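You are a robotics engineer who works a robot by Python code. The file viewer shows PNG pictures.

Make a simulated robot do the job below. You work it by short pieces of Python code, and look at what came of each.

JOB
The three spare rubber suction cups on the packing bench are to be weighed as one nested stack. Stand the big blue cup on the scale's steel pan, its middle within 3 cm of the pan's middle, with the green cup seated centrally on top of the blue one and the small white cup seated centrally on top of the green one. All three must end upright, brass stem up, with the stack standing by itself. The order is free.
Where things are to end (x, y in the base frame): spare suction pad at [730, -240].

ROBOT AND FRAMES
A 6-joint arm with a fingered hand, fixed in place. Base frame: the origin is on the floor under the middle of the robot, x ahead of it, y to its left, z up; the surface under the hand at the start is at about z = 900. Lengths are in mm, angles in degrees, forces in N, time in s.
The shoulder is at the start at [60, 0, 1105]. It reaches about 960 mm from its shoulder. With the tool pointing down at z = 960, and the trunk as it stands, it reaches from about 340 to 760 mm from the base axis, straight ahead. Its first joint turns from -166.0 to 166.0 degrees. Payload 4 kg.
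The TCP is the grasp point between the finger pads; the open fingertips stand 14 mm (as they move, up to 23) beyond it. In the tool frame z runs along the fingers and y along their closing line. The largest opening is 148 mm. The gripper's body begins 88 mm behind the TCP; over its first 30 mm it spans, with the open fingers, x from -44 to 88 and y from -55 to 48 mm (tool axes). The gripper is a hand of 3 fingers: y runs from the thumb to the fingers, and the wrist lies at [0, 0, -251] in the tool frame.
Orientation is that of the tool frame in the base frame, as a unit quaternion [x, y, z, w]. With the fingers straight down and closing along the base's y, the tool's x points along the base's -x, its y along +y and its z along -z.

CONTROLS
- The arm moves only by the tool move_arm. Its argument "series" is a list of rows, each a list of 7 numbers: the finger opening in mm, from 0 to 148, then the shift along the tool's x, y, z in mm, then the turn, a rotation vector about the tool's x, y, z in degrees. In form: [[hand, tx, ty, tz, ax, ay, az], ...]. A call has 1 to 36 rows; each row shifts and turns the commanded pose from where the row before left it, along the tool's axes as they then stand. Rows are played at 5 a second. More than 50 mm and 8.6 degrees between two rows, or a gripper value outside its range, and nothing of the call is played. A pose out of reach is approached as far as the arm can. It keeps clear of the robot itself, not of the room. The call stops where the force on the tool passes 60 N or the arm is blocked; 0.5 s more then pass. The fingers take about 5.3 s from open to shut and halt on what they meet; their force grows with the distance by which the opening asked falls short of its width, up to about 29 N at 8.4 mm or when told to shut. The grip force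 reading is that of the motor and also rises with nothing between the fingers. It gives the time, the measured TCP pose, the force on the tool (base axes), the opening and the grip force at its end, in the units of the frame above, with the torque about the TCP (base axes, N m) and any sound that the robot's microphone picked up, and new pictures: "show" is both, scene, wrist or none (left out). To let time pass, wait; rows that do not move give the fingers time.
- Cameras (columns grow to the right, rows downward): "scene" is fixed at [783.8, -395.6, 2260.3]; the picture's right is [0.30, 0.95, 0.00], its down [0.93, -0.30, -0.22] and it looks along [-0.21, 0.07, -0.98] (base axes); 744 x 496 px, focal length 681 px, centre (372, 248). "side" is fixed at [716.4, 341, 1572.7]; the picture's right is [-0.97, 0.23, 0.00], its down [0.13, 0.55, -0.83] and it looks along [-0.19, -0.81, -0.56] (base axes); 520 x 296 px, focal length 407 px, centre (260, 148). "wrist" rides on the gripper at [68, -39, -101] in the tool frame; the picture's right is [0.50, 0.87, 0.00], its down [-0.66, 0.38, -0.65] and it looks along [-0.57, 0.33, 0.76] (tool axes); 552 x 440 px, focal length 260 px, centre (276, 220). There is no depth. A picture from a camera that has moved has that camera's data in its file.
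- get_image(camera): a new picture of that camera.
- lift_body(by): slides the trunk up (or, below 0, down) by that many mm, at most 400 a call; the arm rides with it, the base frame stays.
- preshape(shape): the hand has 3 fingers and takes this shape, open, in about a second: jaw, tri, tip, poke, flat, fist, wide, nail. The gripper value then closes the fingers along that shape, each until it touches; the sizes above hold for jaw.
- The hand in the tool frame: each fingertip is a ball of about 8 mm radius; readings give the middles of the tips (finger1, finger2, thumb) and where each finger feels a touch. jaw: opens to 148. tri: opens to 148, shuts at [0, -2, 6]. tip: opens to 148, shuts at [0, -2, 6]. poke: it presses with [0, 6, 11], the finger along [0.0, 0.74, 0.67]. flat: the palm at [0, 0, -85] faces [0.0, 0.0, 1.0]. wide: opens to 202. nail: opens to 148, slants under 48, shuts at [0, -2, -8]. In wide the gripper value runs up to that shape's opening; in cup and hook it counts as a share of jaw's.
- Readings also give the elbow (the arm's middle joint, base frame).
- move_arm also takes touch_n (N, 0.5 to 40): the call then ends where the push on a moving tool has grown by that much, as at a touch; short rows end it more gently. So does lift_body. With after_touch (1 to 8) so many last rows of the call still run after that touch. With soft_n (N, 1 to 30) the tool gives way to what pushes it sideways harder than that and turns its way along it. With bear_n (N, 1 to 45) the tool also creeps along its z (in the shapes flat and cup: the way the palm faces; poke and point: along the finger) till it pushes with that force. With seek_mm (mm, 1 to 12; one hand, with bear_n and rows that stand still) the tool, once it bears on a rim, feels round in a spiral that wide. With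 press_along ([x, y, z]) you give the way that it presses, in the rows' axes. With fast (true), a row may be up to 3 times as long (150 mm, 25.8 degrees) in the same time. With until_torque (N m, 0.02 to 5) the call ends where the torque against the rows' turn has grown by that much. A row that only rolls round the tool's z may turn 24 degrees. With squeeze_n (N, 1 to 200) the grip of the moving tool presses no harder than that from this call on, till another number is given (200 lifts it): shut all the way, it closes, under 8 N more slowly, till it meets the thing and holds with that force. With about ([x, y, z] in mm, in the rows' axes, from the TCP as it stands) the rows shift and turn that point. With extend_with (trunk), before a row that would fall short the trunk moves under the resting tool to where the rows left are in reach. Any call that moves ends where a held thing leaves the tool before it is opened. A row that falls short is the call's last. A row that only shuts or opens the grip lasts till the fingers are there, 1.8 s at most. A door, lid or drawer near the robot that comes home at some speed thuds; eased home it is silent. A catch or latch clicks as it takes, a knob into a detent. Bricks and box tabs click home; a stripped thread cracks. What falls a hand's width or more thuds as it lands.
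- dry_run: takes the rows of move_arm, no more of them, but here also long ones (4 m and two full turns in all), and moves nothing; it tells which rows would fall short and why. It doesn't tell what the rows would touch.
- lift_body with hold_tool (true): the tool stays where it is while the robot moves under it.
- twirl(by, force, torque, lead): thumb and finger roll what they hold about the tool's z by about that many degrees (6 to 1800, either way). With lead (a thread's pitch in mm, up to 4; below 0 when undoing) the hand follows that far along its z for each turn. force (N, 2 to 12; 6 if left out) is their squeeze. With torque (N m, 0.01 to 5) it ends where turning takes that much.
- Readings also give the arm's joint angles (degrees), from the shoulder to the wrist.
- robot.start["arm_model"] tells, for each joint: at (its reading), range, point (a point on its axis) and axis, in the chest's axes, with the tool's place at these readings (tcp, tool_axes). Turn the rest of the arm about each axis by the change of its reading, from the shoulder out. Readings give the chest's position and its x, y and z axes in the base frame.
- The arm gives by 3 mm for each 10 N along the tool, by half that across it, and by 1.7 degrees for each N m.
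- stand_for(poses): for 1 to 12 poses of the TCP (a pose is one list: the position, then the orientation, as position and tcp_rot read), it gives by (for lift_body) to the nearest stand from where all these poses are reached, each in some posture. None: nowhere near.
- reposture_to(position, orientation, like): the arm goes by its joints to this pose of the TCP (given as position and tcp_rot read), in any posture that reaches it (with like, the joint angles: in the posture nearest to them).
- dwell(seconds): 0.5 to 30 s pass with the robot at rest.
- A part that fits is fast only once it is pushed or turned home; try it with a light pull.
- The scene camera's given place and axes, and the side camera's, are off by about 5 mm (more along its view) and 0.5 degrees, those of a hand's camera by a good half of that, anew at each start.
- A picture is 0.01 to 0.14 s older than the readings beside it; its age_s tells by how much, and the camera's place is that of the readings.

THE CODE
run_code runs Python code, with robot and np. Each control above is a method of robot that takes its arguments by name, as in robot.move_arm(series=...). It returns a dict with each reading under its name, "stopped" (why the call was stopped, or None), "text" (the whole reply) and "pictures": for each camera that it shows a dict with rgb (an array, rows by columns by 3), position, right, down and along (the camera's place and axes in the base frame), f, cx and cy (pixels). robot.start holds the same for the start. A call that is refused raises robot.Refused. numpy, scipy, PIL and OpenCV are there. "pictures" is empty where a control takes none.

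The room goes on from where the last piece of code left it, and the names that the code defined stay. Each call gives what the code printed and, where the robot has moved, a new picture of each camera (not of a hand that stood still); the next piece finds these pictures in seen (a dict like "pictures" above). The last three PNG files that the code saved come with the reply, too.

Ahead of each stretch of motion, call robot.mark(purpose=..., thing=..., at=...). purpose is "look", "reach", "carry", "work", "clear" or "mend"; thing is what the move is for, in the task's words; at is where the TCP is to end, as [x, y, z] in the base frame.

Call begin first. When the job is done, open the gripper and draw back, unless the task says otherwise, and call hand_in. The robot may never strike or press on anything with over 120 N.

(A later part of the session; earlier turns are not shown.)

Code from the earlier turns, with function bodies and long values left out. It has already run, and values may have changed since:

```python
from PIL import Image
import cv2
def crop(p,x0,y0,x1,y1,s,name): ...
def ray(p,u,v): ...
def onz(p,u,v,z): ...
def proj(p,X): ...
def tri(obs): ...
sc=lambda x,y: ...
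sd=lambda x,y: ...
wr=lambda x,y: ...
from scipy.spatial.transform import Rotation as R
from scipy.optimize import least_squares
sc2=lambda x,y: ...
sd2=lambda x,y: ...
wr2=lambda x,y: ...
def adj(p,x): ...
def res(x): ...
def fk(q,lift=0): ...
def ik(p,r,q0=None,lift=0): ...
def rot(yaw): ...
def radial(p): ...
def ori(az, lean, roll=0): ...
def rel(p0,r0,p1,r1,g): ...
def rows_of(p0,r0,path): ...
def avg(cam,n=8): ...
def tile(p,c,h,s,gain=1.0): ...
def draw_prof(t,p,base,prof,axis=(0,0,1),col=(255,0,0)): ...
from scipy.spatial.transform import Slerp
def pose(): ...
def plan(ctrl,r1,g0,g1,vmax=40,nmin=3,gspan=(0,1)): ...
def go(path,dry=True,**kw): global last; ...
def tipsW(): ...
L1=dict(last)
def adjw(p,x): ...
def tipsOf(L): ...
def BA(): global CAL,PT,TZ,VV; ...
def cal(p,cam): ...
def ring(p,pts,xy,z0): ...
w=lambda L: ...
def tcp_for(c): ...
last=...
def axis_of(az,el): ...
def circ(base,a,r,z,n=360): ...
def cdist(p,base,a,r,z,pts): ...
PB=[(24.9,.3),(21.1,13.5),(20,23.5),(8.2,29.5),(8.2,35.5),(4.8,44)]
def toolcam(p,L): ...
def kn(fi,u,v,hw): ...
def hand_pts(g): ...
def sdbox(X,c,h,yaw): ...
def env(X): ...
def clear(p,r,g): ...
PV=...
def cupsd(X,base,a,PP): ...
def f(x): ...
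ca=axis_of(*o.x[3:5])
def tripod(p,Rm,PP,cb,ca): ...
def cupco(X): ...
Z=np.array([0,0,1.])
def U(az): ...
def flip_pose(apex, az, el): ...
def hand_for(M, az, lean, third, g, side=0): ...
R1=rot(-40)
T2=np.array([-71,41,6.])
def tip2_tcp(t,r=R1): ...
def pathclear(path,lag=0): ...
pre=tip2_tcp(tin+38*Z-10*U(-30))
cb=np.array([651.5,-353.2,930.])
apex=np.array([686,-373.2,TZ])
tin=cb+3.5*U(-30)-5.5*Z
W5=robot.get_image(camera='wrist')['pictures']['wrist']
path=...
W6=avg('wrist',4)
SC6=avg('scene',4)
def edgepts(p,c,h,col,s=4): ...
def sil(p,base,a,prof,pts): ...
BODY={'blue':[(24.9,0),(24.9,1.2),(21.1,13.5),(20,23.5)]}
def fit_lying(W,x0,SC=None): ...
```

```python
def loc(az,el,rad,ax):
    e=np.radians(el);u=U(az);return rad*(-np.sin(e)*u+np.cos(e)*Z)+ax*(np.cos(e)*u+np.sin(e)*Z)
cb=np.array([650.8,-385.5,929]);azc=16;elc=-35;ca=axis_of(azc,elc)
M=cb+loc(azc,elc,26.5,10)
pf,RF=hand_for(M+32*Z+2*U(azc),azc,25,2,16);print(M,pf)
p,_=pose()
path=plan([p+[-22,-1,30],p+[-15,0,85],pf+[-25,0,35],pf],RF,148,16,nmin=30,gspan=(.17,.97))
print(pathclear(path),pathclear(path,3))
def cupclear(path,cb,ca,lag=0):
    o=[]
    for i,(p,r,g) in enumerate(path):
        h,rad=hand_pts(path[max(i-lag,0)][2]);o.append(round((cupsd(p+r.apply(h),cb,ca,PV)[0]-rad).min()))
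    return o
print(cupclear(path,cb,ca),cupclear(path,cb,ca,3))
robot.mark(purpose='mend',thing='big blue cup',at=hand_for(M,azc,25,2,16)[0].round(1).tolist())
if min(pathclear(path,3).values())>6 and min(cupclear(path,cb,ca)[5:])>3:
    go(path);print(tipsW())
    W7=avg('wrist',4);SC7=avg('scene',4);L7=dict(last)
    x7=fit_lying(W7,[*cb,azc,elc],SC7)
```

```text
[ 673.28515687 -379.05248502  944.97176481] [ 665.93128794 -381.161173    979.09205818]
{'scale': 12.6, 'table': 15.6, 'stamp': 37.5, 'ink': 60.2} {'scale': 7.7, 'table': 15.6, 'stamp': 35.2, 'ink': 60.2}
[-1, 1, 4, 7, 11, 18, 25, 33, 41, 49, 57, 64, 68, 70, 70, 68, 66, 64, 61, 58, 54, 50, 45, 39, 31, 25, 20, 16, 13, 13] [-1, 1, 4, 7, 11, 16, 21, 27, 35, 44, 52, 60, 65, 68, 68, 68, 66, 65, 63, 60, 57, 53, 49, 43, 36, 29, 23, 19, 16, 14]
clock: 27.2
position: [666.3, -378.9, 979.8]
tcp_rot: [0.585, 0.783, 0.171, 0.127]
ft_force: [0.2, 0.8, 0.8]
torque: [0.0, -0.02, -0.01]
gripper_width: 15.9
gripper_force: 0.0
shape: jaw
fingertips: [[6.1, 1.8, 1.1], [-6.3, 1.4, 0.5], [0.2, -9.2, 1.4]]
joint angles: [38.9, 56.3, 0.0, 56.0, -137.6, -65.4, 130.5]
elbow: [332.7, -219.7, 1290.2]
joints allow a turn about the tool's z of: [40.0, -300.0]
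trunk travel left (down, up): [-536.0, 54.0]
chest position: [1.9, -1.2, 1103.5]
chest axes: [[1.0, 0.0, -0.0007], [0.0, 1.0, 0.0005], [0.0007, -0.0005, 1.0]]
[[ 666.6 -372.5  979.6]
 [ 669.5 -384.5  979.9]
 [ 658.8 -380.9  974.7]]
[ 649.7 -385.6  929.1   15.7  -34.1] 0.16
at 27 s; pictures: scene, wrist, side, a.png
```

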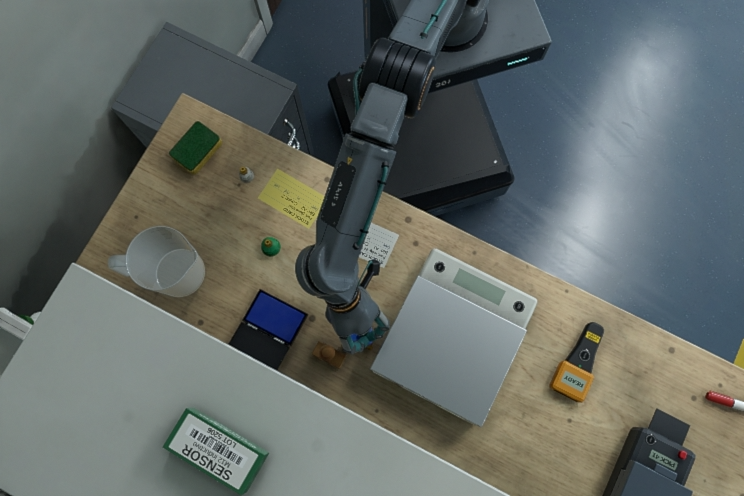

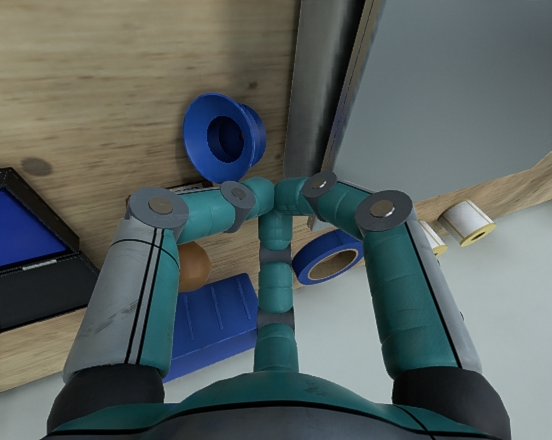

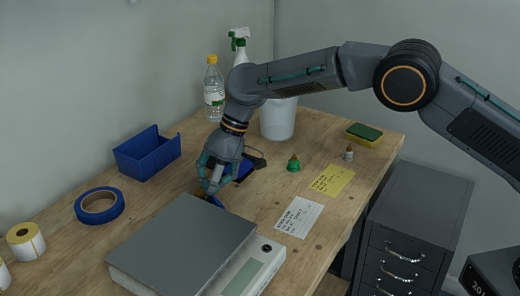

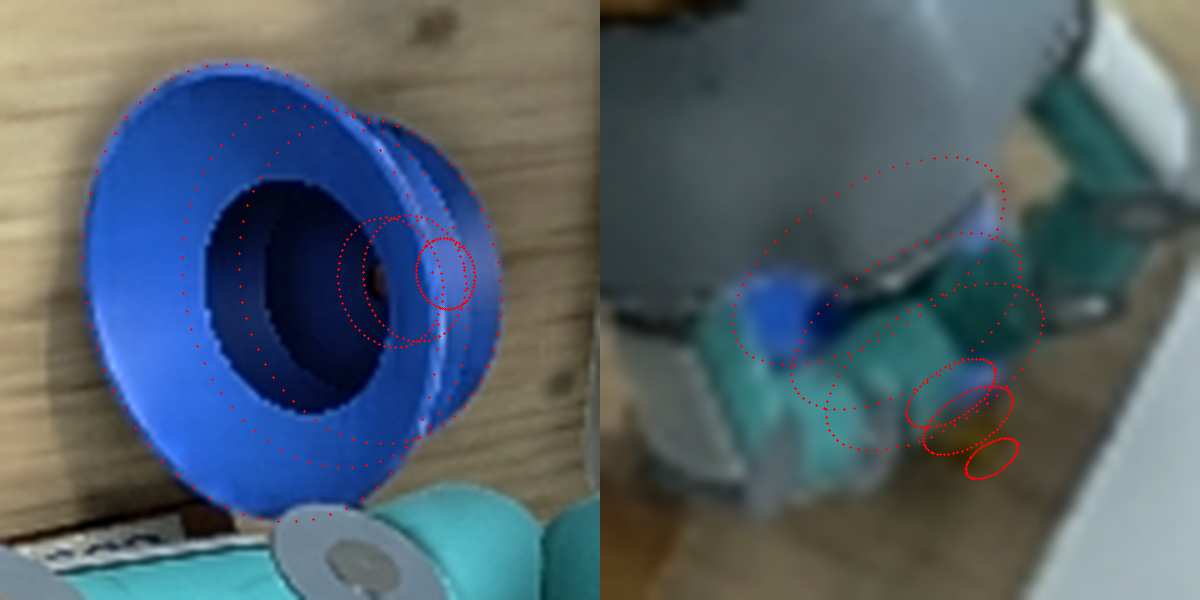

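```python
cb=x7[:3].copy();azc=x7[3];elc=x7[4];ca=axis_of(azc,elc)
M=cb+loc(azc,elc,25.5,10)
pf,RF=hand_for(M+22*Z+2*U(azc),azc,25,2,20)
go(plan([pf],RF,20,20,nmin=4));print(tipsW())
```

```text
clock: 28.5
position: [663.7, -382.0, 965.9]
tcp_rot: [0.588, 0.78, 0.172, 0.132]
ft_force: [-0.3, -0.8, 0.4]
torque: [0.02, -0.02, 0.0]
gripper_width: 19.6
gripper_force: 0.0
shape: jaw
fingertips: [[16.4, 8.9, 6.3], [-14.7, 9.1, 6.2], [-1.0, -17.8, 5.9]]
joint angles: [39.3, 56.4, 0.0, 58.1, -137.6, -62.4, 128.4]
elbow: [328.4, -221.4, 1291.3]
joints allow a turn about the tool's z of: [40.0, -300.0]
trunk travel left (down, up): [-536.0, 54.0]
chest position: [1.9, -1.1, 1103.5]
chest axes: [[1.0, 0.0, -0.0007], [0.0, 1.0, 0.0005], [0.0007, -0.0005, 1.0]]
[[ 669.5 -363.3  963.9]
 [ 678.2 -393.2  964.2]
 [ 650.9 -386.7  953. ]]
at 29 s; pictures: scene, wrist, side
```

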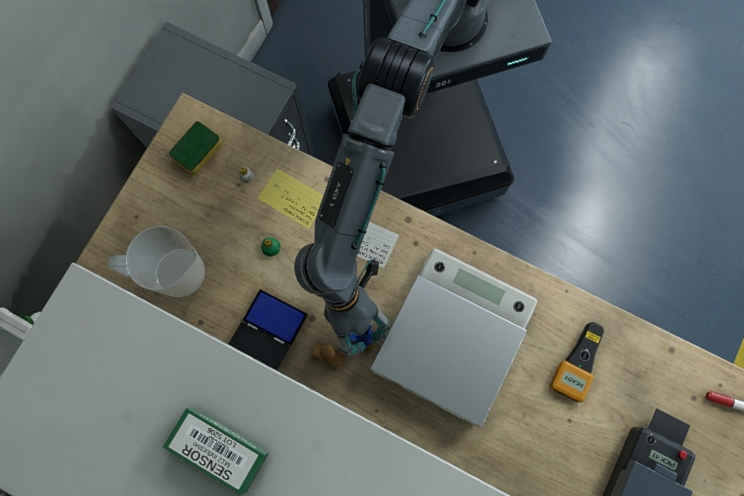

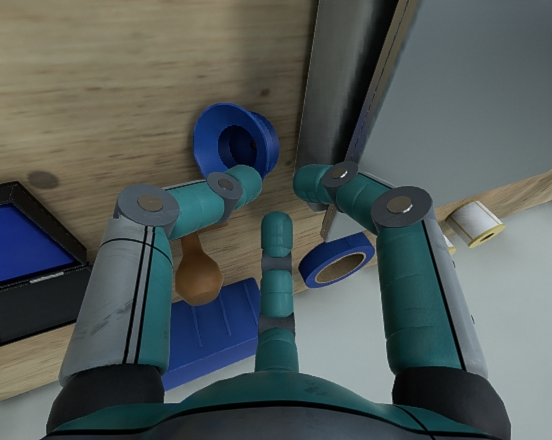

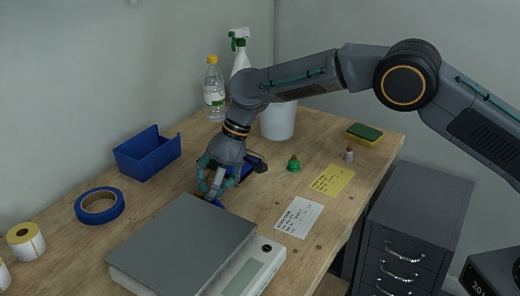

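```python
CMD=[pf*0.5+pose()[0]*0.5,Slerp([0,1],R.concatenate([RF,pose()[1]]))(.5)]
meas=pose
def pose(): return CMD[0].copy(),CMD[1]
def tipsW(): return tipsOf(last).round(1)
def go(path,dry=True,k=.3,**kw):
    global last
    rows=rows_of(*pose(),path)
    if dry:
        t=robot.dry_run(series=rows)['text']
        if 'every row' not in t: print(t);raise Exception('reach')
    last=robot.move_arm(series=rows,**kw)
    print('\n'.join(l for l in last['text'].split('\n') if not l.startswith(('elbow','joints allow','trunk','chest'))))
    p,r=meas()
    if last['stopped']: CMD[:]=[p,r]
    else:
        print('err',(p-path[-1][0]).round(1))
        CMD[:]=[np.array(path[-1][0])*(1-k)+k*p,Slerp([0,1],R.concatenate([path[-1][1],r]))(k)]
    return last
piv=cb+loc(azc,elc,-20,23.5);piv[2]=900.3
def lipc(el):
    if el<=-12: return piv-loc(azc,el,-20,23.5)
    return piv-loc(azc,-12,-20,23.5)+loc(azc,-12,-25,0)-loc(azc,el,-25,0)
def flipP(el,rad=24.0,ax=9.0,up=0): return hand_for(lipc(el)+loc(azc,el,rad,ax)+up*Z,azc,25,2,20)[0]
seat=flipP(elc,24.8,10)
pa=plan([seat+8*Z+1.5*U(azc),seat],RF,20,20,nmin=5)
pb=[(flipP(e),RF,20) for e in (-31,-25,-18,-12,-5,3,10,16,20)]
print(pathclear(pa+pb),cupclear(pa,cb,ca))
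robot.mark(purpose='mend',thing='big blue cup',at=flipP(65).round(1).tolist())
go(pa+pb,touch_n=5);print(tipsW())
def show(base,a,prof=PB,name='a.png',n=3):
    global Wn,SCn,SDn
    Wn=avg('wrist',n);SCn=avg('scene',n);SDn=avg('side',n);ims=[]
    for p,h,s in((cal(Wn,'wrist'),75,4),(cal(SDn,'side'),30,10)):
        t=tile(p,proj(p,np.array(base)+18*np.array(a)),h,s,1.6);ims.append(draw_prof(t,p,base,prof,a))
    Image.fromarray(np.hstack(ims)).save(name)
show(lipc(20),axis_of(azc,20))
```

```text
{'scale': 5.0, 'table': 25.3, 'stamp': 17.6, 'ink': 70.7} [5, 5, 4, 2, 2]
clock: 32.1
position: [615.8, -394.2, 950.6]
tcp_rot: [0.591, 0.777, 0.171, 0.132]
ft_force: [0.4, -0.6, 2.4]
torque: [0.01, -0.05, -0.01]
gripper_width: 20.6
gripper_force: 0.2
shape: jaw
fingertips: [[16.4, 8.9, 6.3], [-17.0, 8.4, 5.9], [-1.0, -17.8, 5.9]]
touch: [[12.4, 10.5, 14.2], [-17.7, 5.1, 14.6], -]
joint angles: [43.0, 52.7, 0.0, 69.3, -136.2, -55.9, 118.7]
err [-0.6  0.8 -0.5]
[[ 621.8 -375.5  948.6]
 [ 630.1 -407.9  948.8]
 [ 602.9 -398.8  937.7]]
at 32 s; pictures: scene, wrist, side, a.png
```

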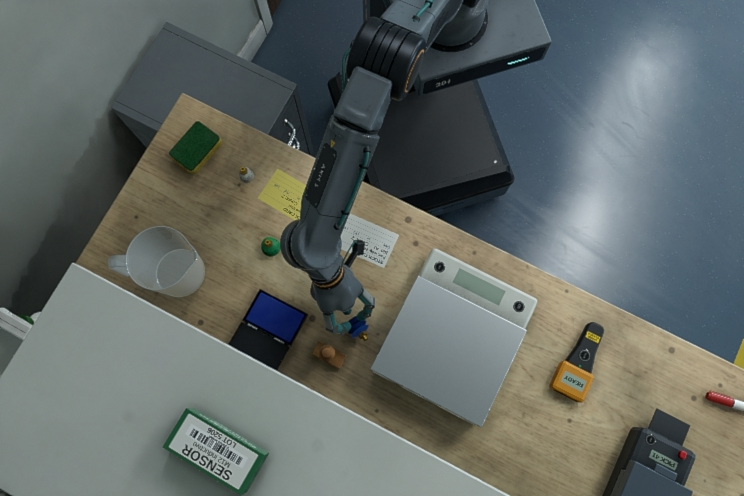

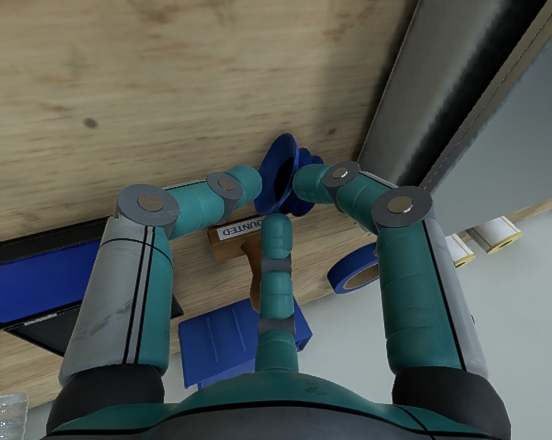

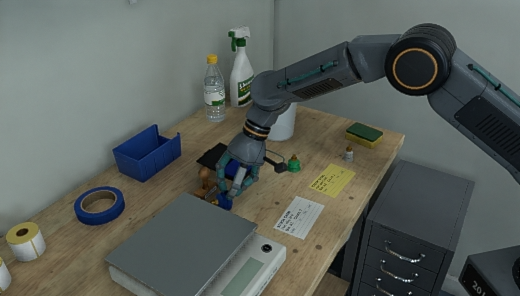

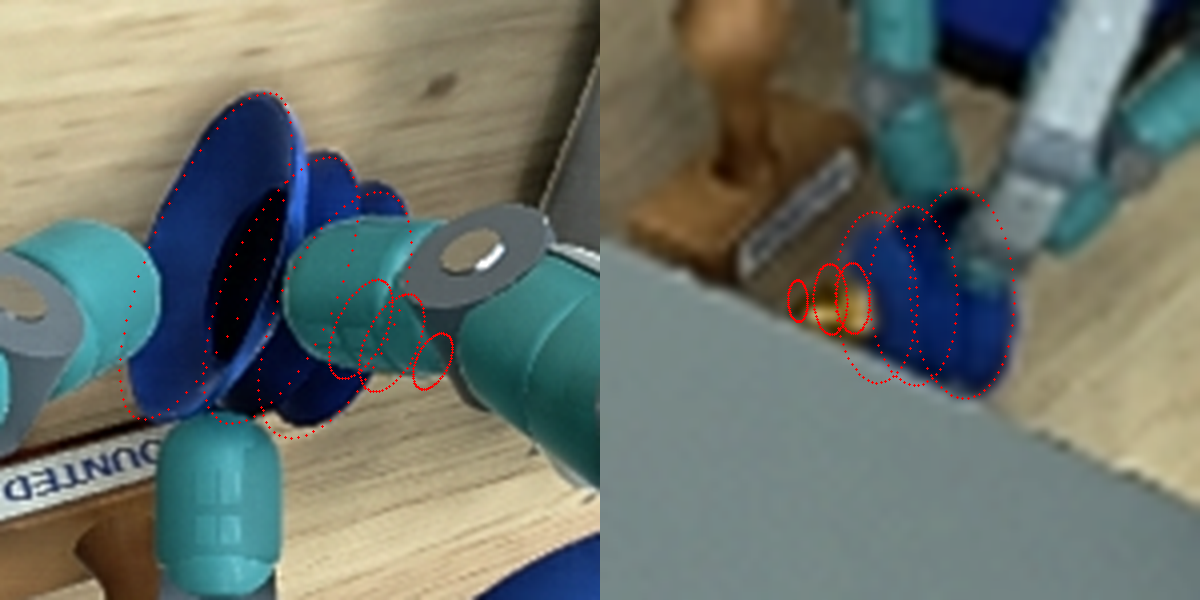

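```python
def fit_tilt(W,x0,SC=None,SD=None):
    w=cal(W,'wrist');pts=edgepts(W,proj(w,x0[:3]),70,'blue')
    def f(x):
        a=axis_of(x[3],x[4])
        return np.r_[sil(w,x[:3],a,BODY['blue'],pts),[x[2]-24.9*np.cos(np.radians(x[4]))-TZ]*3]
    o=least_squares(f,x0,loss='cauchy',f_scale=1.5);o=least_squares(f,o.x,loss='cauchy',f_scale=.4)
    print(o.x.round(1),np.median(np.abs(o.fun)).round(2))
    a=axis_of(*o.x[3:5]);ims=[]
    for p,h,s in((w,50,5),(cal(SC,'scene'),25,10),(cal(SD,'side'),25,10)):
        t=tile(p,proj(p,o.x[:3]+15*a),h,s,1.6);ims.append(draw_prof(t,p,o.x[:3],PB,a))
    Image.fromarray(np.hstack(ims)).save('a.png')
    d=tipsOf(last)-o.x[:3];z=d@a;print('tips radial',np.linalg.norm(d-z[:,None]*a,axis=1).round(1),'axial',z.round(1))
    print('pivot',(o.x[:3]+loc(o.x[3],o.x[4],-25,0)).round(1),'planned',(lipc(20)+loc(azc,20,-25,0)).round(1))
    return o.x
x8=fit_tilt(Wn,np.r_[lipc(15),azc,15],SCn,SDn)
```

```text
[ 631.1 -393.4  920.4   17.3   15.3] 0.65
tips radial [34.4 31.9 24.4] axial [  4.    2.4 -22.9]
pivot [ 637.4 -391.4  896.3] planned [ 634.5 -389.9  900.3]
at 32 s; pictures: a.png
```

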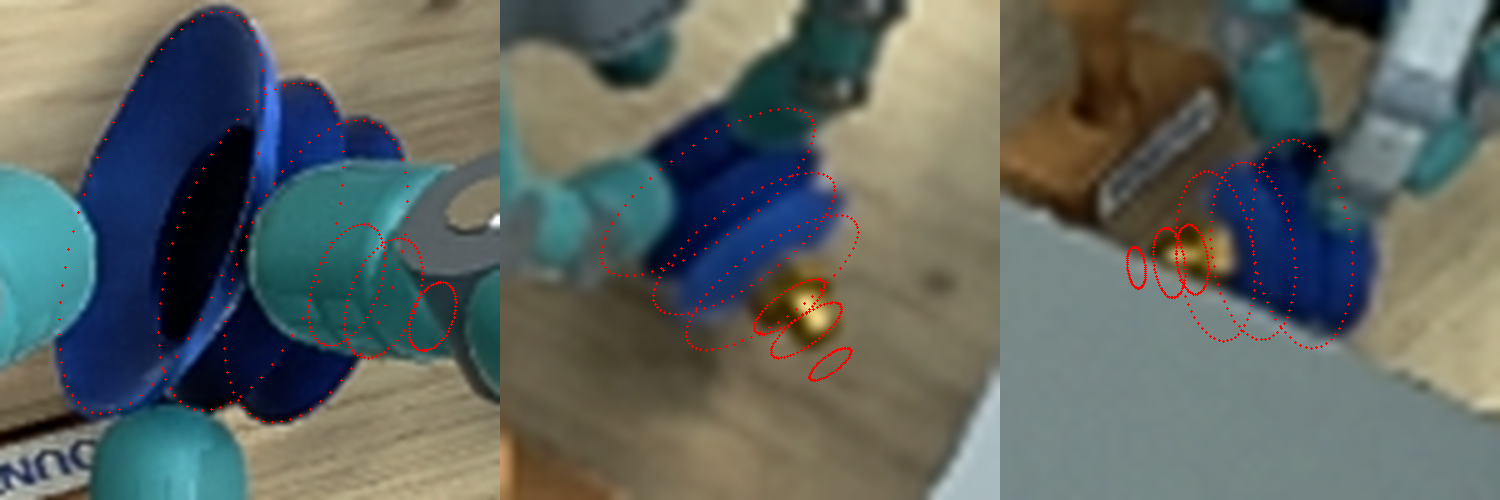

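```python
pb=[(flipP(e,r_),RF,20) for e,r_ in ((23,24),(29,24),(36,24.1),(43,24.3),(50,24.6),(57,25),(63,25.5),(67,26),(69,26.5))]
print(pathclear(pb))
go(pb,touch_n=6);print(tipsW())
show(lipc(80),axis_of(azc,80))
```

```text
{'scale': 48.5, 'table': 7.5, 'stamp': 27.5, 'ink': 47.3}
clock: 33.8
position: [602.2, -397.9, 947.1]
tcp_rot: [0.59, 0.778, 0.172, 0.132]
ft_force: [-1.2, 0.0, 0.2]
torque: [0.01, -0.01, 0.0]
gripper_width: 19.8
gripper_force: 0.0
shape: jaw
fingertips: [[14.9, 8.0, 5.8], [-13.1, 7.8, 5.4], [-1.0, -17.8, 5.9]]
touch: [[12.7, 12.5, 15.0], -, -]
joint angles: [44.2, 51.8, 0.0, 71.9, -135.6, -54.9, 116.1]
stopped in row 5: the force on the tool changed by as much as was asked; the commanded pose now lies on the row's line, as far along as the tool got
[[ 607.5 -380.9  945.2]
 [ 614.7 -408.   945.5]
 [ 589.4 -402.6  934.2]]
at 34 s; pictures: scene, wrist, side, a.png
```

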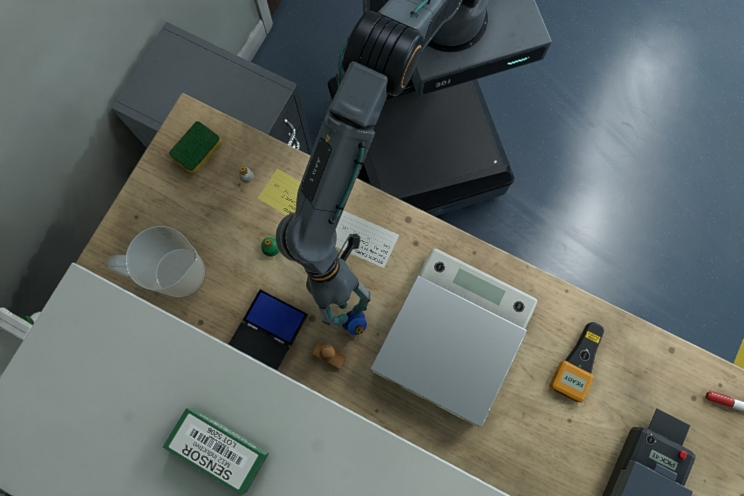

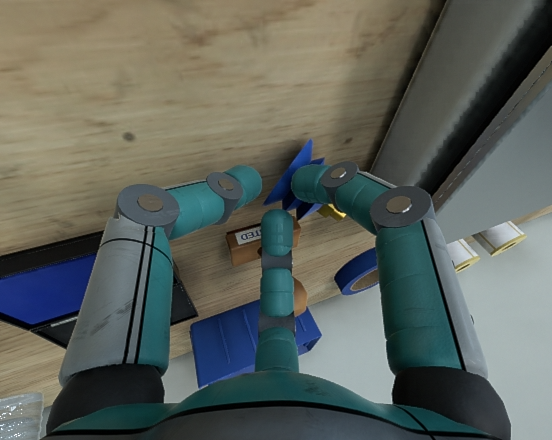

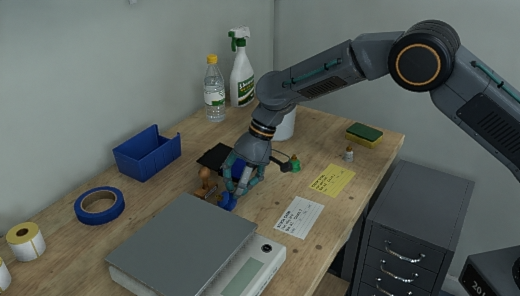

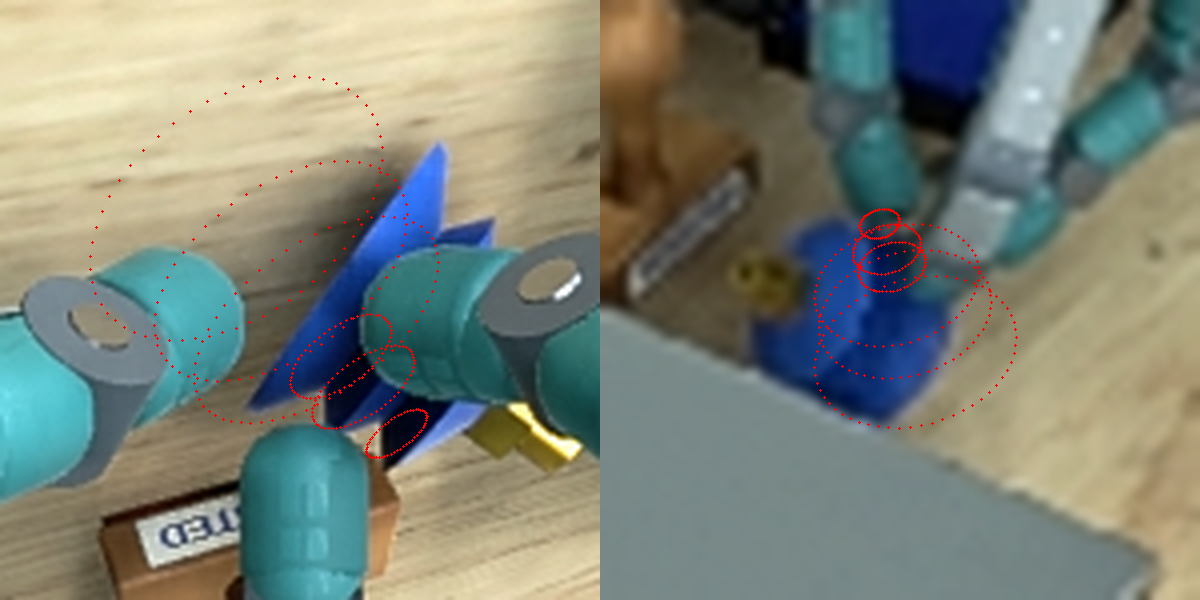

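```python
Image.fromarray(np.hstack([tile(Wn,(305,185),50,8,1.3)[0],tile(SCn,(352,322),20,20,1.6)[0]])).save('b.png')
def fit_tilt(W,x0,SC,SD,col='blue',PB=PB):
    w=cal(W,'wrist');pts=edgepts(W,proj(w,x0[:3]),70,col)
    s=cal(SC,'scene');ps=edgepts(SC,proj(s,x0[:3]),30,col)
    d=cal(SD,'side');pd=edgepts(SD,proj(d,x0[:3]),18,col)
    def B(x): return np.r_[x[:2],TZ+24.9*np.cos(np.radians(x[3]))]
    def f(x):
        a=axis_of(x[2],x[3])
        return np.r_[sil(w,B(x),a,BODY[col],pts)-x[4],sil(s,B(x),a,BODY[col],ps+x[5:7]),sil(d,B(x),a,BODY[col],pd+x[7:9]),x[4:]*.5]
    o=least_squares(f,np.r_[x0[[0,1,3,4]],0,0,0,0,0],loss='cauchy',f_scale=2);o=least_squares(f,o.x,loss='cauchy',f_scale=.5)
    print(o.x.round(1),np.median(np.abs(o.fun)).round(2))
    x=np.r_[B(o.x),o.x[2:4]];a=axis_of(*x[3:5]);ims=[]
    for p,h,s_ in((w,50,5),(s,25,10),(d,25,10)):
        t=tile(p,proj(p,x[:3]+15*a),h,s_,1.6);ims.append(draw_prof(t,p,x[:3],PB,a))
    Image.fromarray(np.hstack(ims)).save('a.png')
    dd=tipsOf(last)-x[:3];z=dd@a;print('tips radial',np.linalg.norm(dd-z[:,None]*a,axis=1).round(1),'axial',z.round(1))
    print('pivot',(x[:3]+loc(x[3],x[4],-25,0)).round(1))
    return x
x9=fit_tilt(Wn,np.array([620,-394,918,16,46.]),SCn,SDn)
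```

```text
[ 6.170e+02 -3.883e+02  1.600e+01  4.280e+01  8.000e-01  1.400e+00
 -3.300e+00  1.300e+00  6.000e-01] 1.34
tips radial [25.9 30.7 32.5] axial [ 12.6  12.5 -12.1]
pivot [ 633.3 -383.7  900.6]
at 34 s; pictures: b.png, a.png
```

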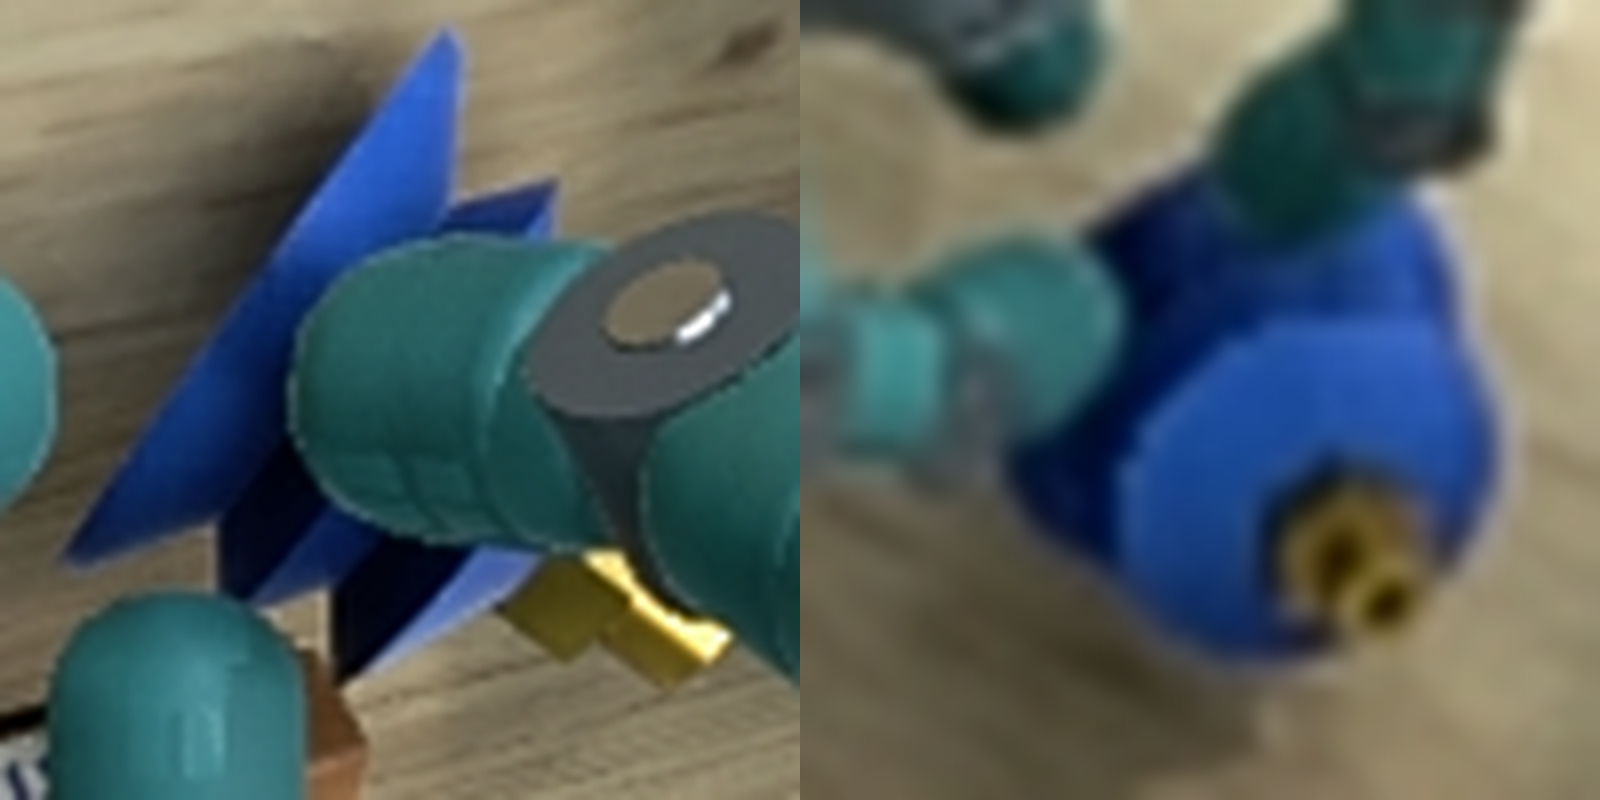

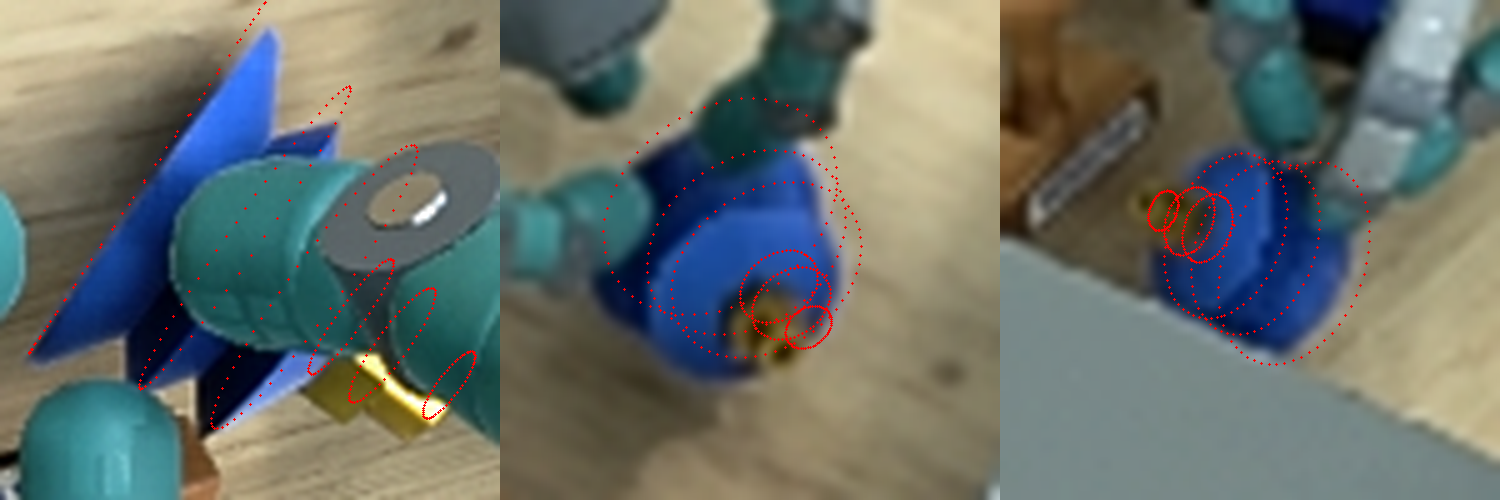

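```python
w=cal(Wn,'wrist');s=cal(SCn,'scene');d=cal(SDn,'side')
c0=proj(d,x9[:3]+15*axis_of(*x9[3:5]));od=np.round(c0)-25
wp=lambda L:np.array([(255+x/8,135+y/8) for x,y in L]);sp=lambda L:np.array([(332+(x-800)/20,302+y/20) for x,y in L])
print(tri([(w,*wp([(700,660)])[0]),(s,*sp([(1385,602)])[0]),(d,*(od+[14.3,20.7]))]))
def ends(p,base,a,r,z):
    uv=proj(p,circ(base,a,r,z,1441));t=uv@[0.59,-0.81];return uv[t.argmax()],uv[t.argmin()]
def f(x):
    a=axis_of(x[3],x[4]);b=x[:3]
    e=ends(w,b,a,24.9,.6);e1=ends(w,b,a,21.1,13.5);e2=ends(w,b,a,20,23.5)
    return np.r_[(np.array([*e,*e1,e2[1],proj(w,b+44*a)])-wp([(448,30),(62,563),(558,180),(240,612),(335,688),(700,660)])).ravel(),
      .7*(proj(s,b+44*a)-sp([(1385,602)])[0]),.7*(proj(d,b+44*a)-od-[14.3,20.7]),.4*np.array(cdist(s,b,a,20,23.5,sp([(1120,490),(1290,312),(1498,450),(1260,662)]))),b[2]-24.9*np.cos(np.radians(x[4]))-TZ]
o=least_squares(f,[622,-394,917,10,48],diff_step=1e-3,x_scale=1);x9=o.x;print(x9.round(1),o.fun.round(1))
a=axis_of(*x9[3:5]);dd=tipsOf(last)-x9[:3];z=dd@a;print('tips radial',np.linalg.norm(dd-z[:,None]*a,axis=1).round(1),'axial',z.round(1))
print('pivot',(x9[:3]+loc(x9[3],x9[4],-25,0)).round(1))
tp=np.array(last['position'])+R.from_quat(last['tcp_rot']).apply([12.7,12.5,15.0]);dd=tp-x9[:3];print('touch',tp,dd@a,np.linalg.norm(dd-dd@a*a))
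show(x9[:3],a)
```

```text
(array([ 651.8, -384.9,  948. ]), [array([-0.9, -1.4]), array([0.5, 0.4]), array([ 0.1, -0.6])])
[ 625.3 -392.3  914.5   19.2   53. ] [ 0.7  0.4  0.2 -0.4  0.4  0.  -2.1  1.4 -0.2  0.4  1.  -1.2  0.6 -0.5
  0.6 -0.6  0.4  0.3 -0.4 -0.5 -1.1]
tips radial [33.3 32.7 41.7] axial [16.6 15.7 -6.7]
pivot [ 644.1 -385.8  899.5]
touch [ 615.80717719 -380.92998265  938.7691393 ] 16.220741468809354 23.304217086919497
at 34 s; pictures: a.png
```

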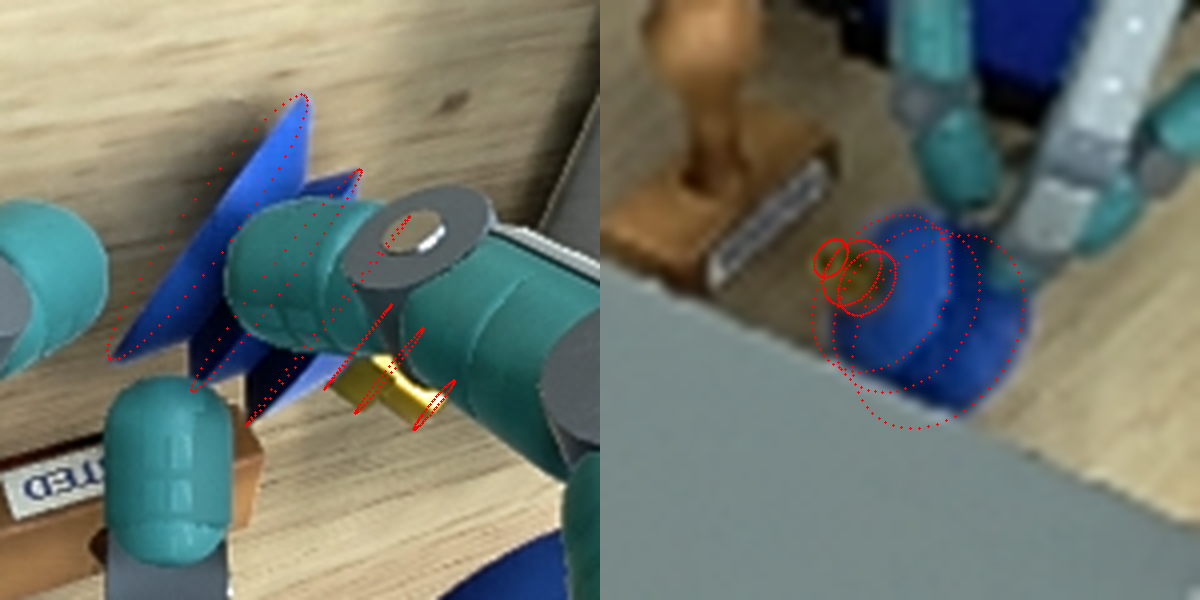

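```python
for xy in [(722,-236),(718,-235),(714,-234)]:
    for lean in (0,3,5,7):
        print(xy,lean,[(lambda o:(float(o[0][3]),o[1]))(ik(np.array([*xy,z]),ori(-15,lean),L1['joint angles'],lift=50)) for z in (990,1010,1040,1065)])
for p in [(620,-394,918),(424,-508,918),(262,-515,918)]:
    print(p,[(az,lean,(lambda o:(float(o[0][4]),o[1]))(ik(np.array(p),ori(az,lean),L1['joint angles'],lift=50))) for az in (-15,15) for lean in (0,3,5,7)])
pv=x9[:3]+loc(x9[3],x9[4],-25,0)
p0=pose()[0];M0=pv+loc(18,53,54.8,16)
ctrl=[p0+(pv+loc(18,e,54.8+d_,16+d_*2)-M0) for e,d_ in ((62,.5),(72,1.5),(80,4))]
ctrl+=[ctrl[-1]-8*U(18)+4*Z,ctrl[-1]-6*U(18)+38*Z]
print(np.round(ctrl,1))
path=plan(ctrl,RF,20,20,vmax=8);print(pathclear(path))
robot.mark(purpose='mend',thing='big blue cup',at=ctrl[-1].round(1).tolist())
go(path)
show(np.r_[(pv-25*U(18))[:2],TZ],Z)
```

```text
(722, -236) 0 [(18.4, 0.0), (12.4, 1.3), (12.4, 5.3), (12.4, 9.3)]
(722, -236) 3 [(35.3, 0.0), (33.0, 0.0), (27.5, 0.0), (18.0, 0.0)]
(722, -236) 5 [(41.7, 0.0), (39.8, 0.0), (36.0, 0.0), (31.2, 0.0)]
(722, -236) 7 [(46.9, 0.0), (45.3, 0.0), (42.1, 0.0), (38.5, 0.0)]
(718, -235) 0 [(26.1, 0.0), (21.7, 0.0), (12.4, 2.2), (12.4, 6.2)]
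(718, -235) 3 [(38.5, 0.0), (36.4, 0.0), (31.9, 0.0), (25.9, 0.0)]
(718, -235) 5 [(44.2, 0.0), (42.5, 0.0), (39.0, 0.0), (34.9, 0.0)]
(718, -235) 7 [(49.1, 0.0), (47.6, 0.0), (44.6, 0.0), (41.3, 0.0)]
(714, -234) 0 [(30.9, 0.0), (27.9, 0.0), (19.2, 0.0), (12.4, 3.1)]
(714, -234) 3 [(41.3, 0.0), (39.4, 0.0), (35.5, 0.0), (30.6, 0.0)]
(714, -234) 5 [(46.5, 0.0), (45.0, 0.0), (41.7, 0.0), (38.0, 0.0)]
(714, -234) 7 [(51.1, 0.0), (49.7, 0.0), (46.9, 0.0), (43.8, 0.0)]
(620, -394, 918) [(-15, 0, (-157.3, 0.0)), (-15, 3, (-159.0, 0.0)), (-15, 5, (-159.8, 0.0)), (-15, 7, (-160.3, 0.0)), (15, 0, (-157.3, 0.0)), (15, 3, (-156.7, 0.0)), (15, 5, (-156.0, 0.0)), (15, 7, (-155.0, 0.0))]
(424, -508, 918) [(-15, 0, (-163.4, 0.0)), (-15, 3, (-162.4, 0.0)), (-15, 5, (-161.4, 0.0)), (-15, 7, (-160.1, 0.0)), (15, 0, (-163.4, 0.0)), (15, 3, (-160.5, 0.0)), (15, 5, (-158.3, 0.0)), (15, 7, (-156.0, 0.0))]
(262, -515, 918) [(-15, 0, (-164.0, 12.0)), (-15, 3, (-164.0, 2.0)), (-15, 5, (-162.2, 0.0)), (-15, 7, (-159.4, 0.0)), (15, 0, (-164.0, 12.0)), (15, 3, (-163.2, 0.0)), (15, 5, (-160.1, 0.0)), (15, 7, (-157.0, 0.0))]
[[ 595.8 -400.   942.3]
 [ 589.3 -402.1  936.8]
 [ 583.6 -404.   935.2]
 [ 575.9 -406.4  939.2]
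 [ 577.9 -405.8  973.2]]
{'scale': 59.1, 'table': 14.7, 'stamp': 35.9, 'ink': 52.4}
clock: 36.7
position: [579.1, -405.6, 973.1]
tcp_rot: [0.591, 0.777, 0.171, 0.132]
ft_force: [0.5, -0.6, 0.8]
torque: [-0.02, -0.01, -0.01]
gripper_width: 18.7
gripper_force: 0.2
shape: jaw
fingertips: [[15.1, 8.9, 5.4], [-15.3, 9.2, 6.1], [-1.0, -17.8, 5.9]]
joint angles: [46.2, 48.2, 0.0, 74.4, -135.3, -56.9, 115.4]
err [ 1.2  0.2 -0.1]
at 37 s; pictures: scene, wrist, side, a.png
```

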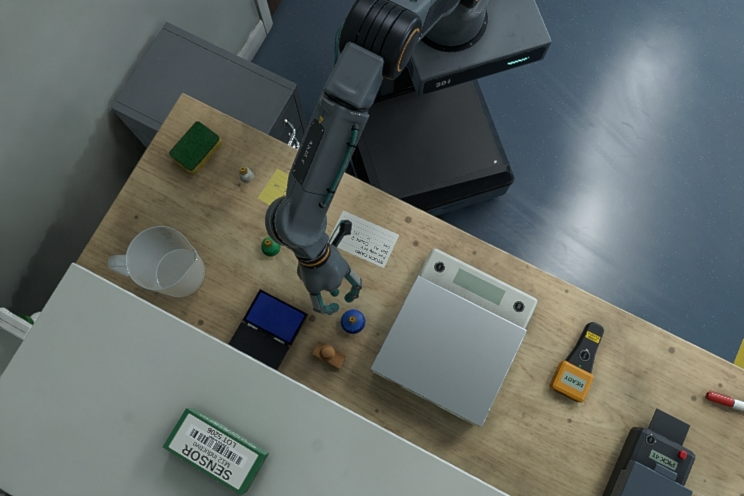

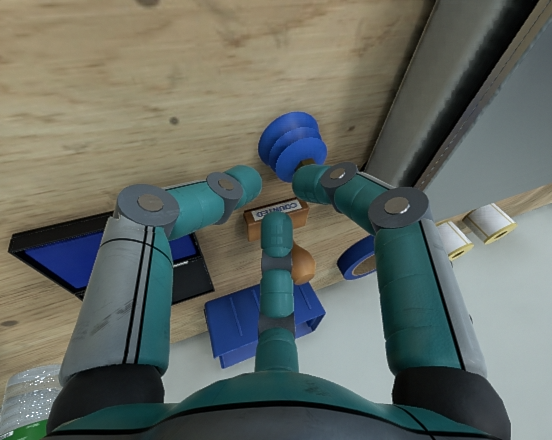

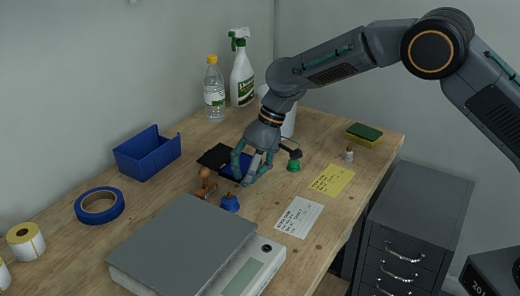

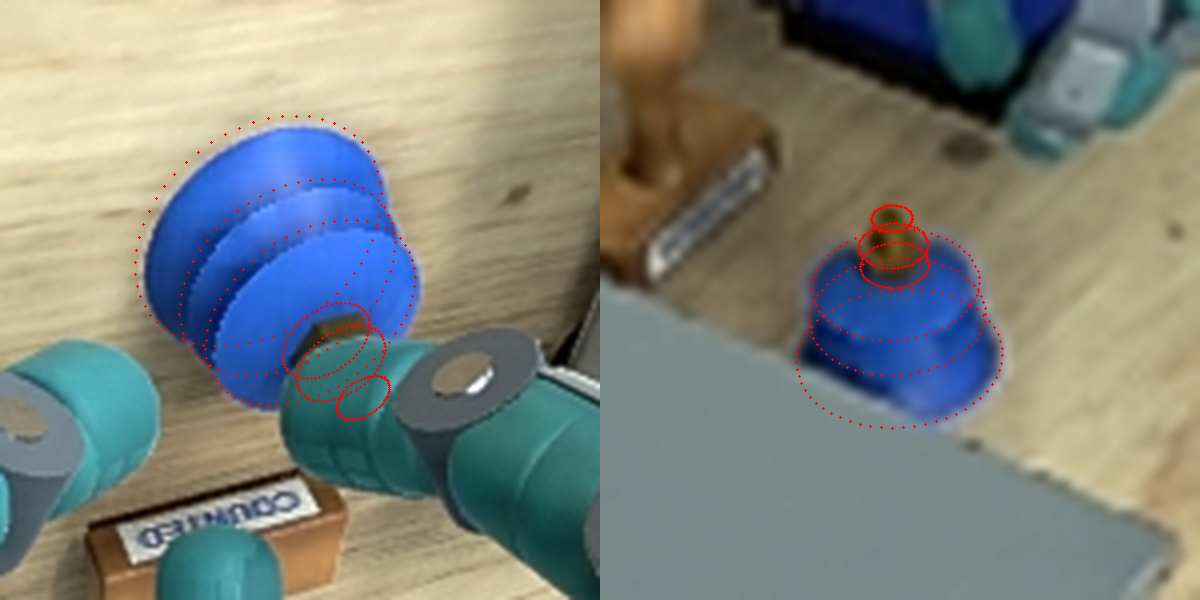

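```python
def fit_up(W,xy,z,col,cam='wrist',h=70):
    w=cal(W,cam);pts=edgepts(W,proj(w,[*xy,z+12]),h,col)
    f=lambda x:np.r_[sil(w,np.r_[x[:2],z],Z,BODY[col],pts)-x[2],x[2]]
    o=least_squares(f,[*xy,0],loss='cauchy',f_scale=2);o=least_squares(f,o.x,loss='cauchy',f_scale=.4)
    print(cam,o.x.round(1),np.median(np.abs(o.fun)).round(2));return o.x[:2]
bxy=fit_up(Wn,[622,-394.5],TZ,'blue');fit_up(SCn,[622,-394.5],TZ,'blue','scene',25)
RB=ori(-15,3,-15)
def tcp_for(c,r): return np.array(c,float)-r.apply([0,0,6.])
gb=tcp_for([*bxy,TZ+12],RB)
p0=pose()[0]
path=plan([gb+[-8,0,66],gb+[0,0,48]],RB,20,64,nmin=10,gspan=(0,.8))
print(pathclear(path),cupclear(path,np.r_[bxy,TZ],Z,2),clear(gb,RB,64))
robot.mark(purpose='mend',thing='big blue cup',at=gb.round(1).tolist())
go(path)
W=avg('wrist',3);b2=fit_up(W,bxy,TZ,'blue');bxy=(bxy+2*b2)/3
gb=tcp_for([*bxy,TZ+12],RB)
go(plan([gb],RB,64,64,vmax=10),touch_n=4);print(tipsW())
show(np.r_[bxy,TZ],Z);fit_up(Wn,bxy,TZ,'blue')
```

```text
wrist [ 6.231e+02 -3.938e+02 -5.000e-01] 0.17
scene [ 6.210e+02 -3.942e+02 -6.000e-01] 0.1
{'scale': 27.8, 'table': 50.8, 'stamp': 32.9, 'ink': 60.7} [35, 33, 30, 27, 26, 25, 26, 27, 28, 29, 30] {'scale': 21.5, 'table': 2.8, 'stamp': 26.9, 'ink': 38.8}
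clock: 39.3
position: [622.3, -394.7, 967.6]
tcp_rot: [0.256, 0.966, 0.004, 0.024]
ft_force: [0.6, 0.1, 0.2]
torque: [0.05, 0.02, -0.03]
gripper_width: 62.6
gripper_force: 0.0
shape: jaw
fingertips: [[34.1, 20.1, 7.2], [-34.6, 20.5, 5.8], [0.2, -39.5, 5.7]]
joint angles: [35.6, 61.8, 0.0, 42.2, -153.0, -87.3, 109.3]
err [-0.5 -1.   0.9]
wrist [ 6.226e+02 -3.934e+02 -1.000e-01] 0.21
clock: 41.9
position: [622.2, -393.9, 917.8]
tcp_rot: [0.258, 0.966, 0.0, 0.024]
ft_force: [0.0, 0.7, -0.1]
torque: [0.01, -0.01, 0.03]
gripper_width: 62.6
gripper_force: 0.0
shape: jaw
fingertips: [[34.1, 20.1, 7.2], [-34.6, 20.5, 5.8], [0.2, -39.5, 5.7]]
joint angles: [35.4, 63.9, 0.0, 46.6, -156.5, -79.0, 106.4]
err [-0.3 -0.5 -0.9]
[[ 603.  -359.6  909.3]
 [ 662.6 -393.4  913.9]
 [ 602.6 -428.1  911.6]]
wrist [ 621.2 -392.7   -0.9] 0.24
at 42 s; pictures: scene, wrist, side, a.png
```

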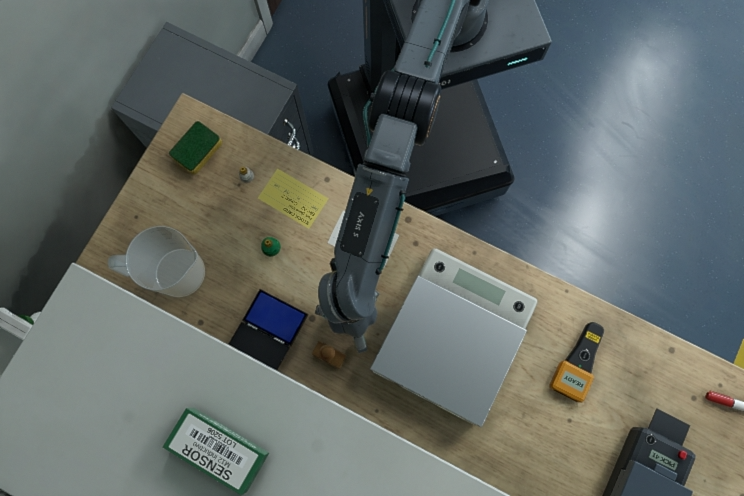

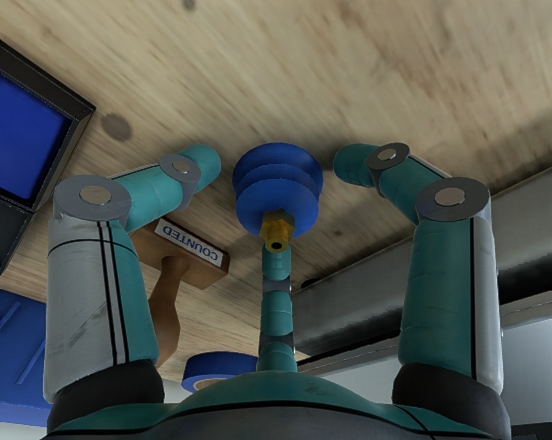

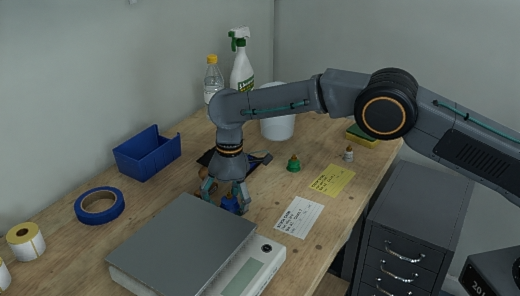

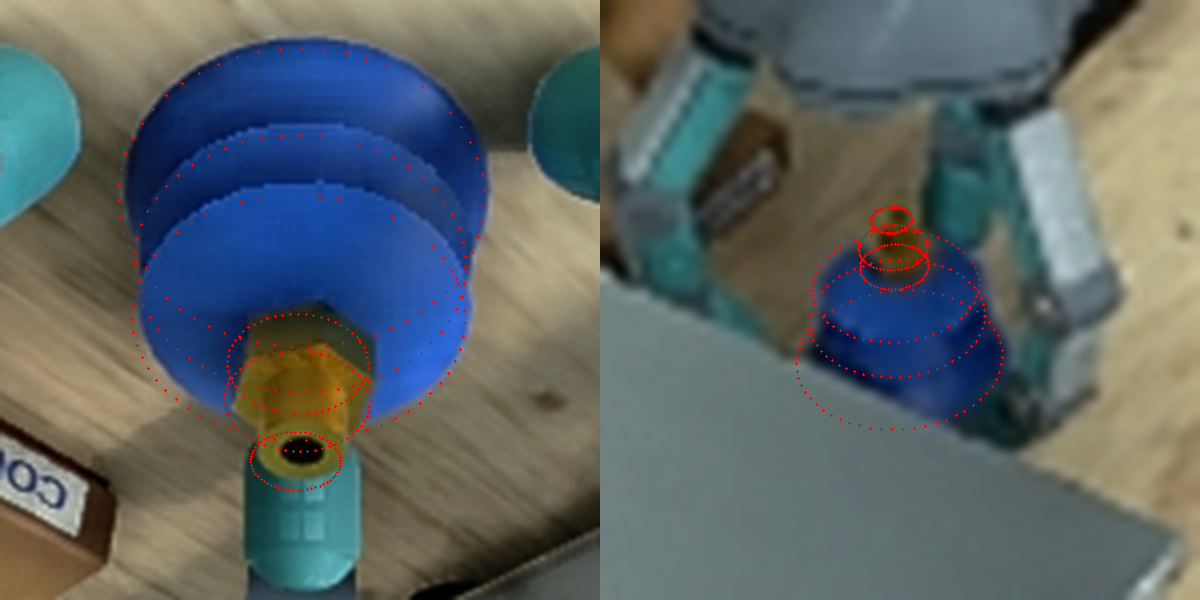

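```python
Wa=Wn
def hold(g,n=1,**kw):
    p,r=pose();return go([(p,r,g)]*n,dry=False,k=0,**kw)
hold(32,squeeze_n=6)
Wb=avg('wrist',2)
robot.mark(purpose='carry',thing='big blue cup',at=[719,-236,989])
p,r=pose()
go(plan([p+6*Z],r,32,32,nmin=4))
Wc=avg('wrist',2)
Image.fromarray(np.hstack([tile(W,(276,200),70,4,1.3)[0] for W in (Wa,Wb,Wc)])).save('a.png')
```

```text
clock: 42.9
position: [622.3, -393.8, 917.3]
tcp_rot: [0.258, 0.966, 0.0, 0.024]
ft_force: [0.5, -0.5, -0.6]
mean force: [-0.25, 0.09, 0.1]
torque: [-0.03, 0.0, 0.02]
gripper_width: 42.8
gripper_force: 5.9
shape: jaw
fingertips: [[23.8, 13.6, 6.5], [-24.4, 13.6, 4.8], [0.8, -28.9, 6.2]]
touch: [[19.0, 10.6, 6.8], [-19.8, 10.1, 6.4], [-1.4, -23.2, 7.7]]
joint angles: [35.4, 63.9, 0.0, 46.6, -156.5, -79.0, 106.4]
err [-0.1 -0.2 -1.1]
clock: 44.1
position: [622.5, -393.9, 923.5]
tcp_rot: [0.258, 0.966, 0.001, 0.025]
ft_force: [-0.5, 0.1, 0.1]
torque: [-0.01, 0.02, 0.01]
gripper_width: 42.6
gripper_force: 5.5
shape: jaw
fingertips: [[23.8, 13.6, 6.5], [-24.0, 14.0, 6.5], [0.8, -28.9, 6.2]]
touch: [[18.7, 10.4, 6.7], [-19.9, 9.7, 7.7], [-1.2, -23.1, 7.3]]
joint angles: [35.4, 63.7, 0.0, 46.0, -156.1, -80.0, 106.8]
err [ 0.1 -0.3 -0.9]
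at 44 s; pictures: scene, wrist, side, a.png
```

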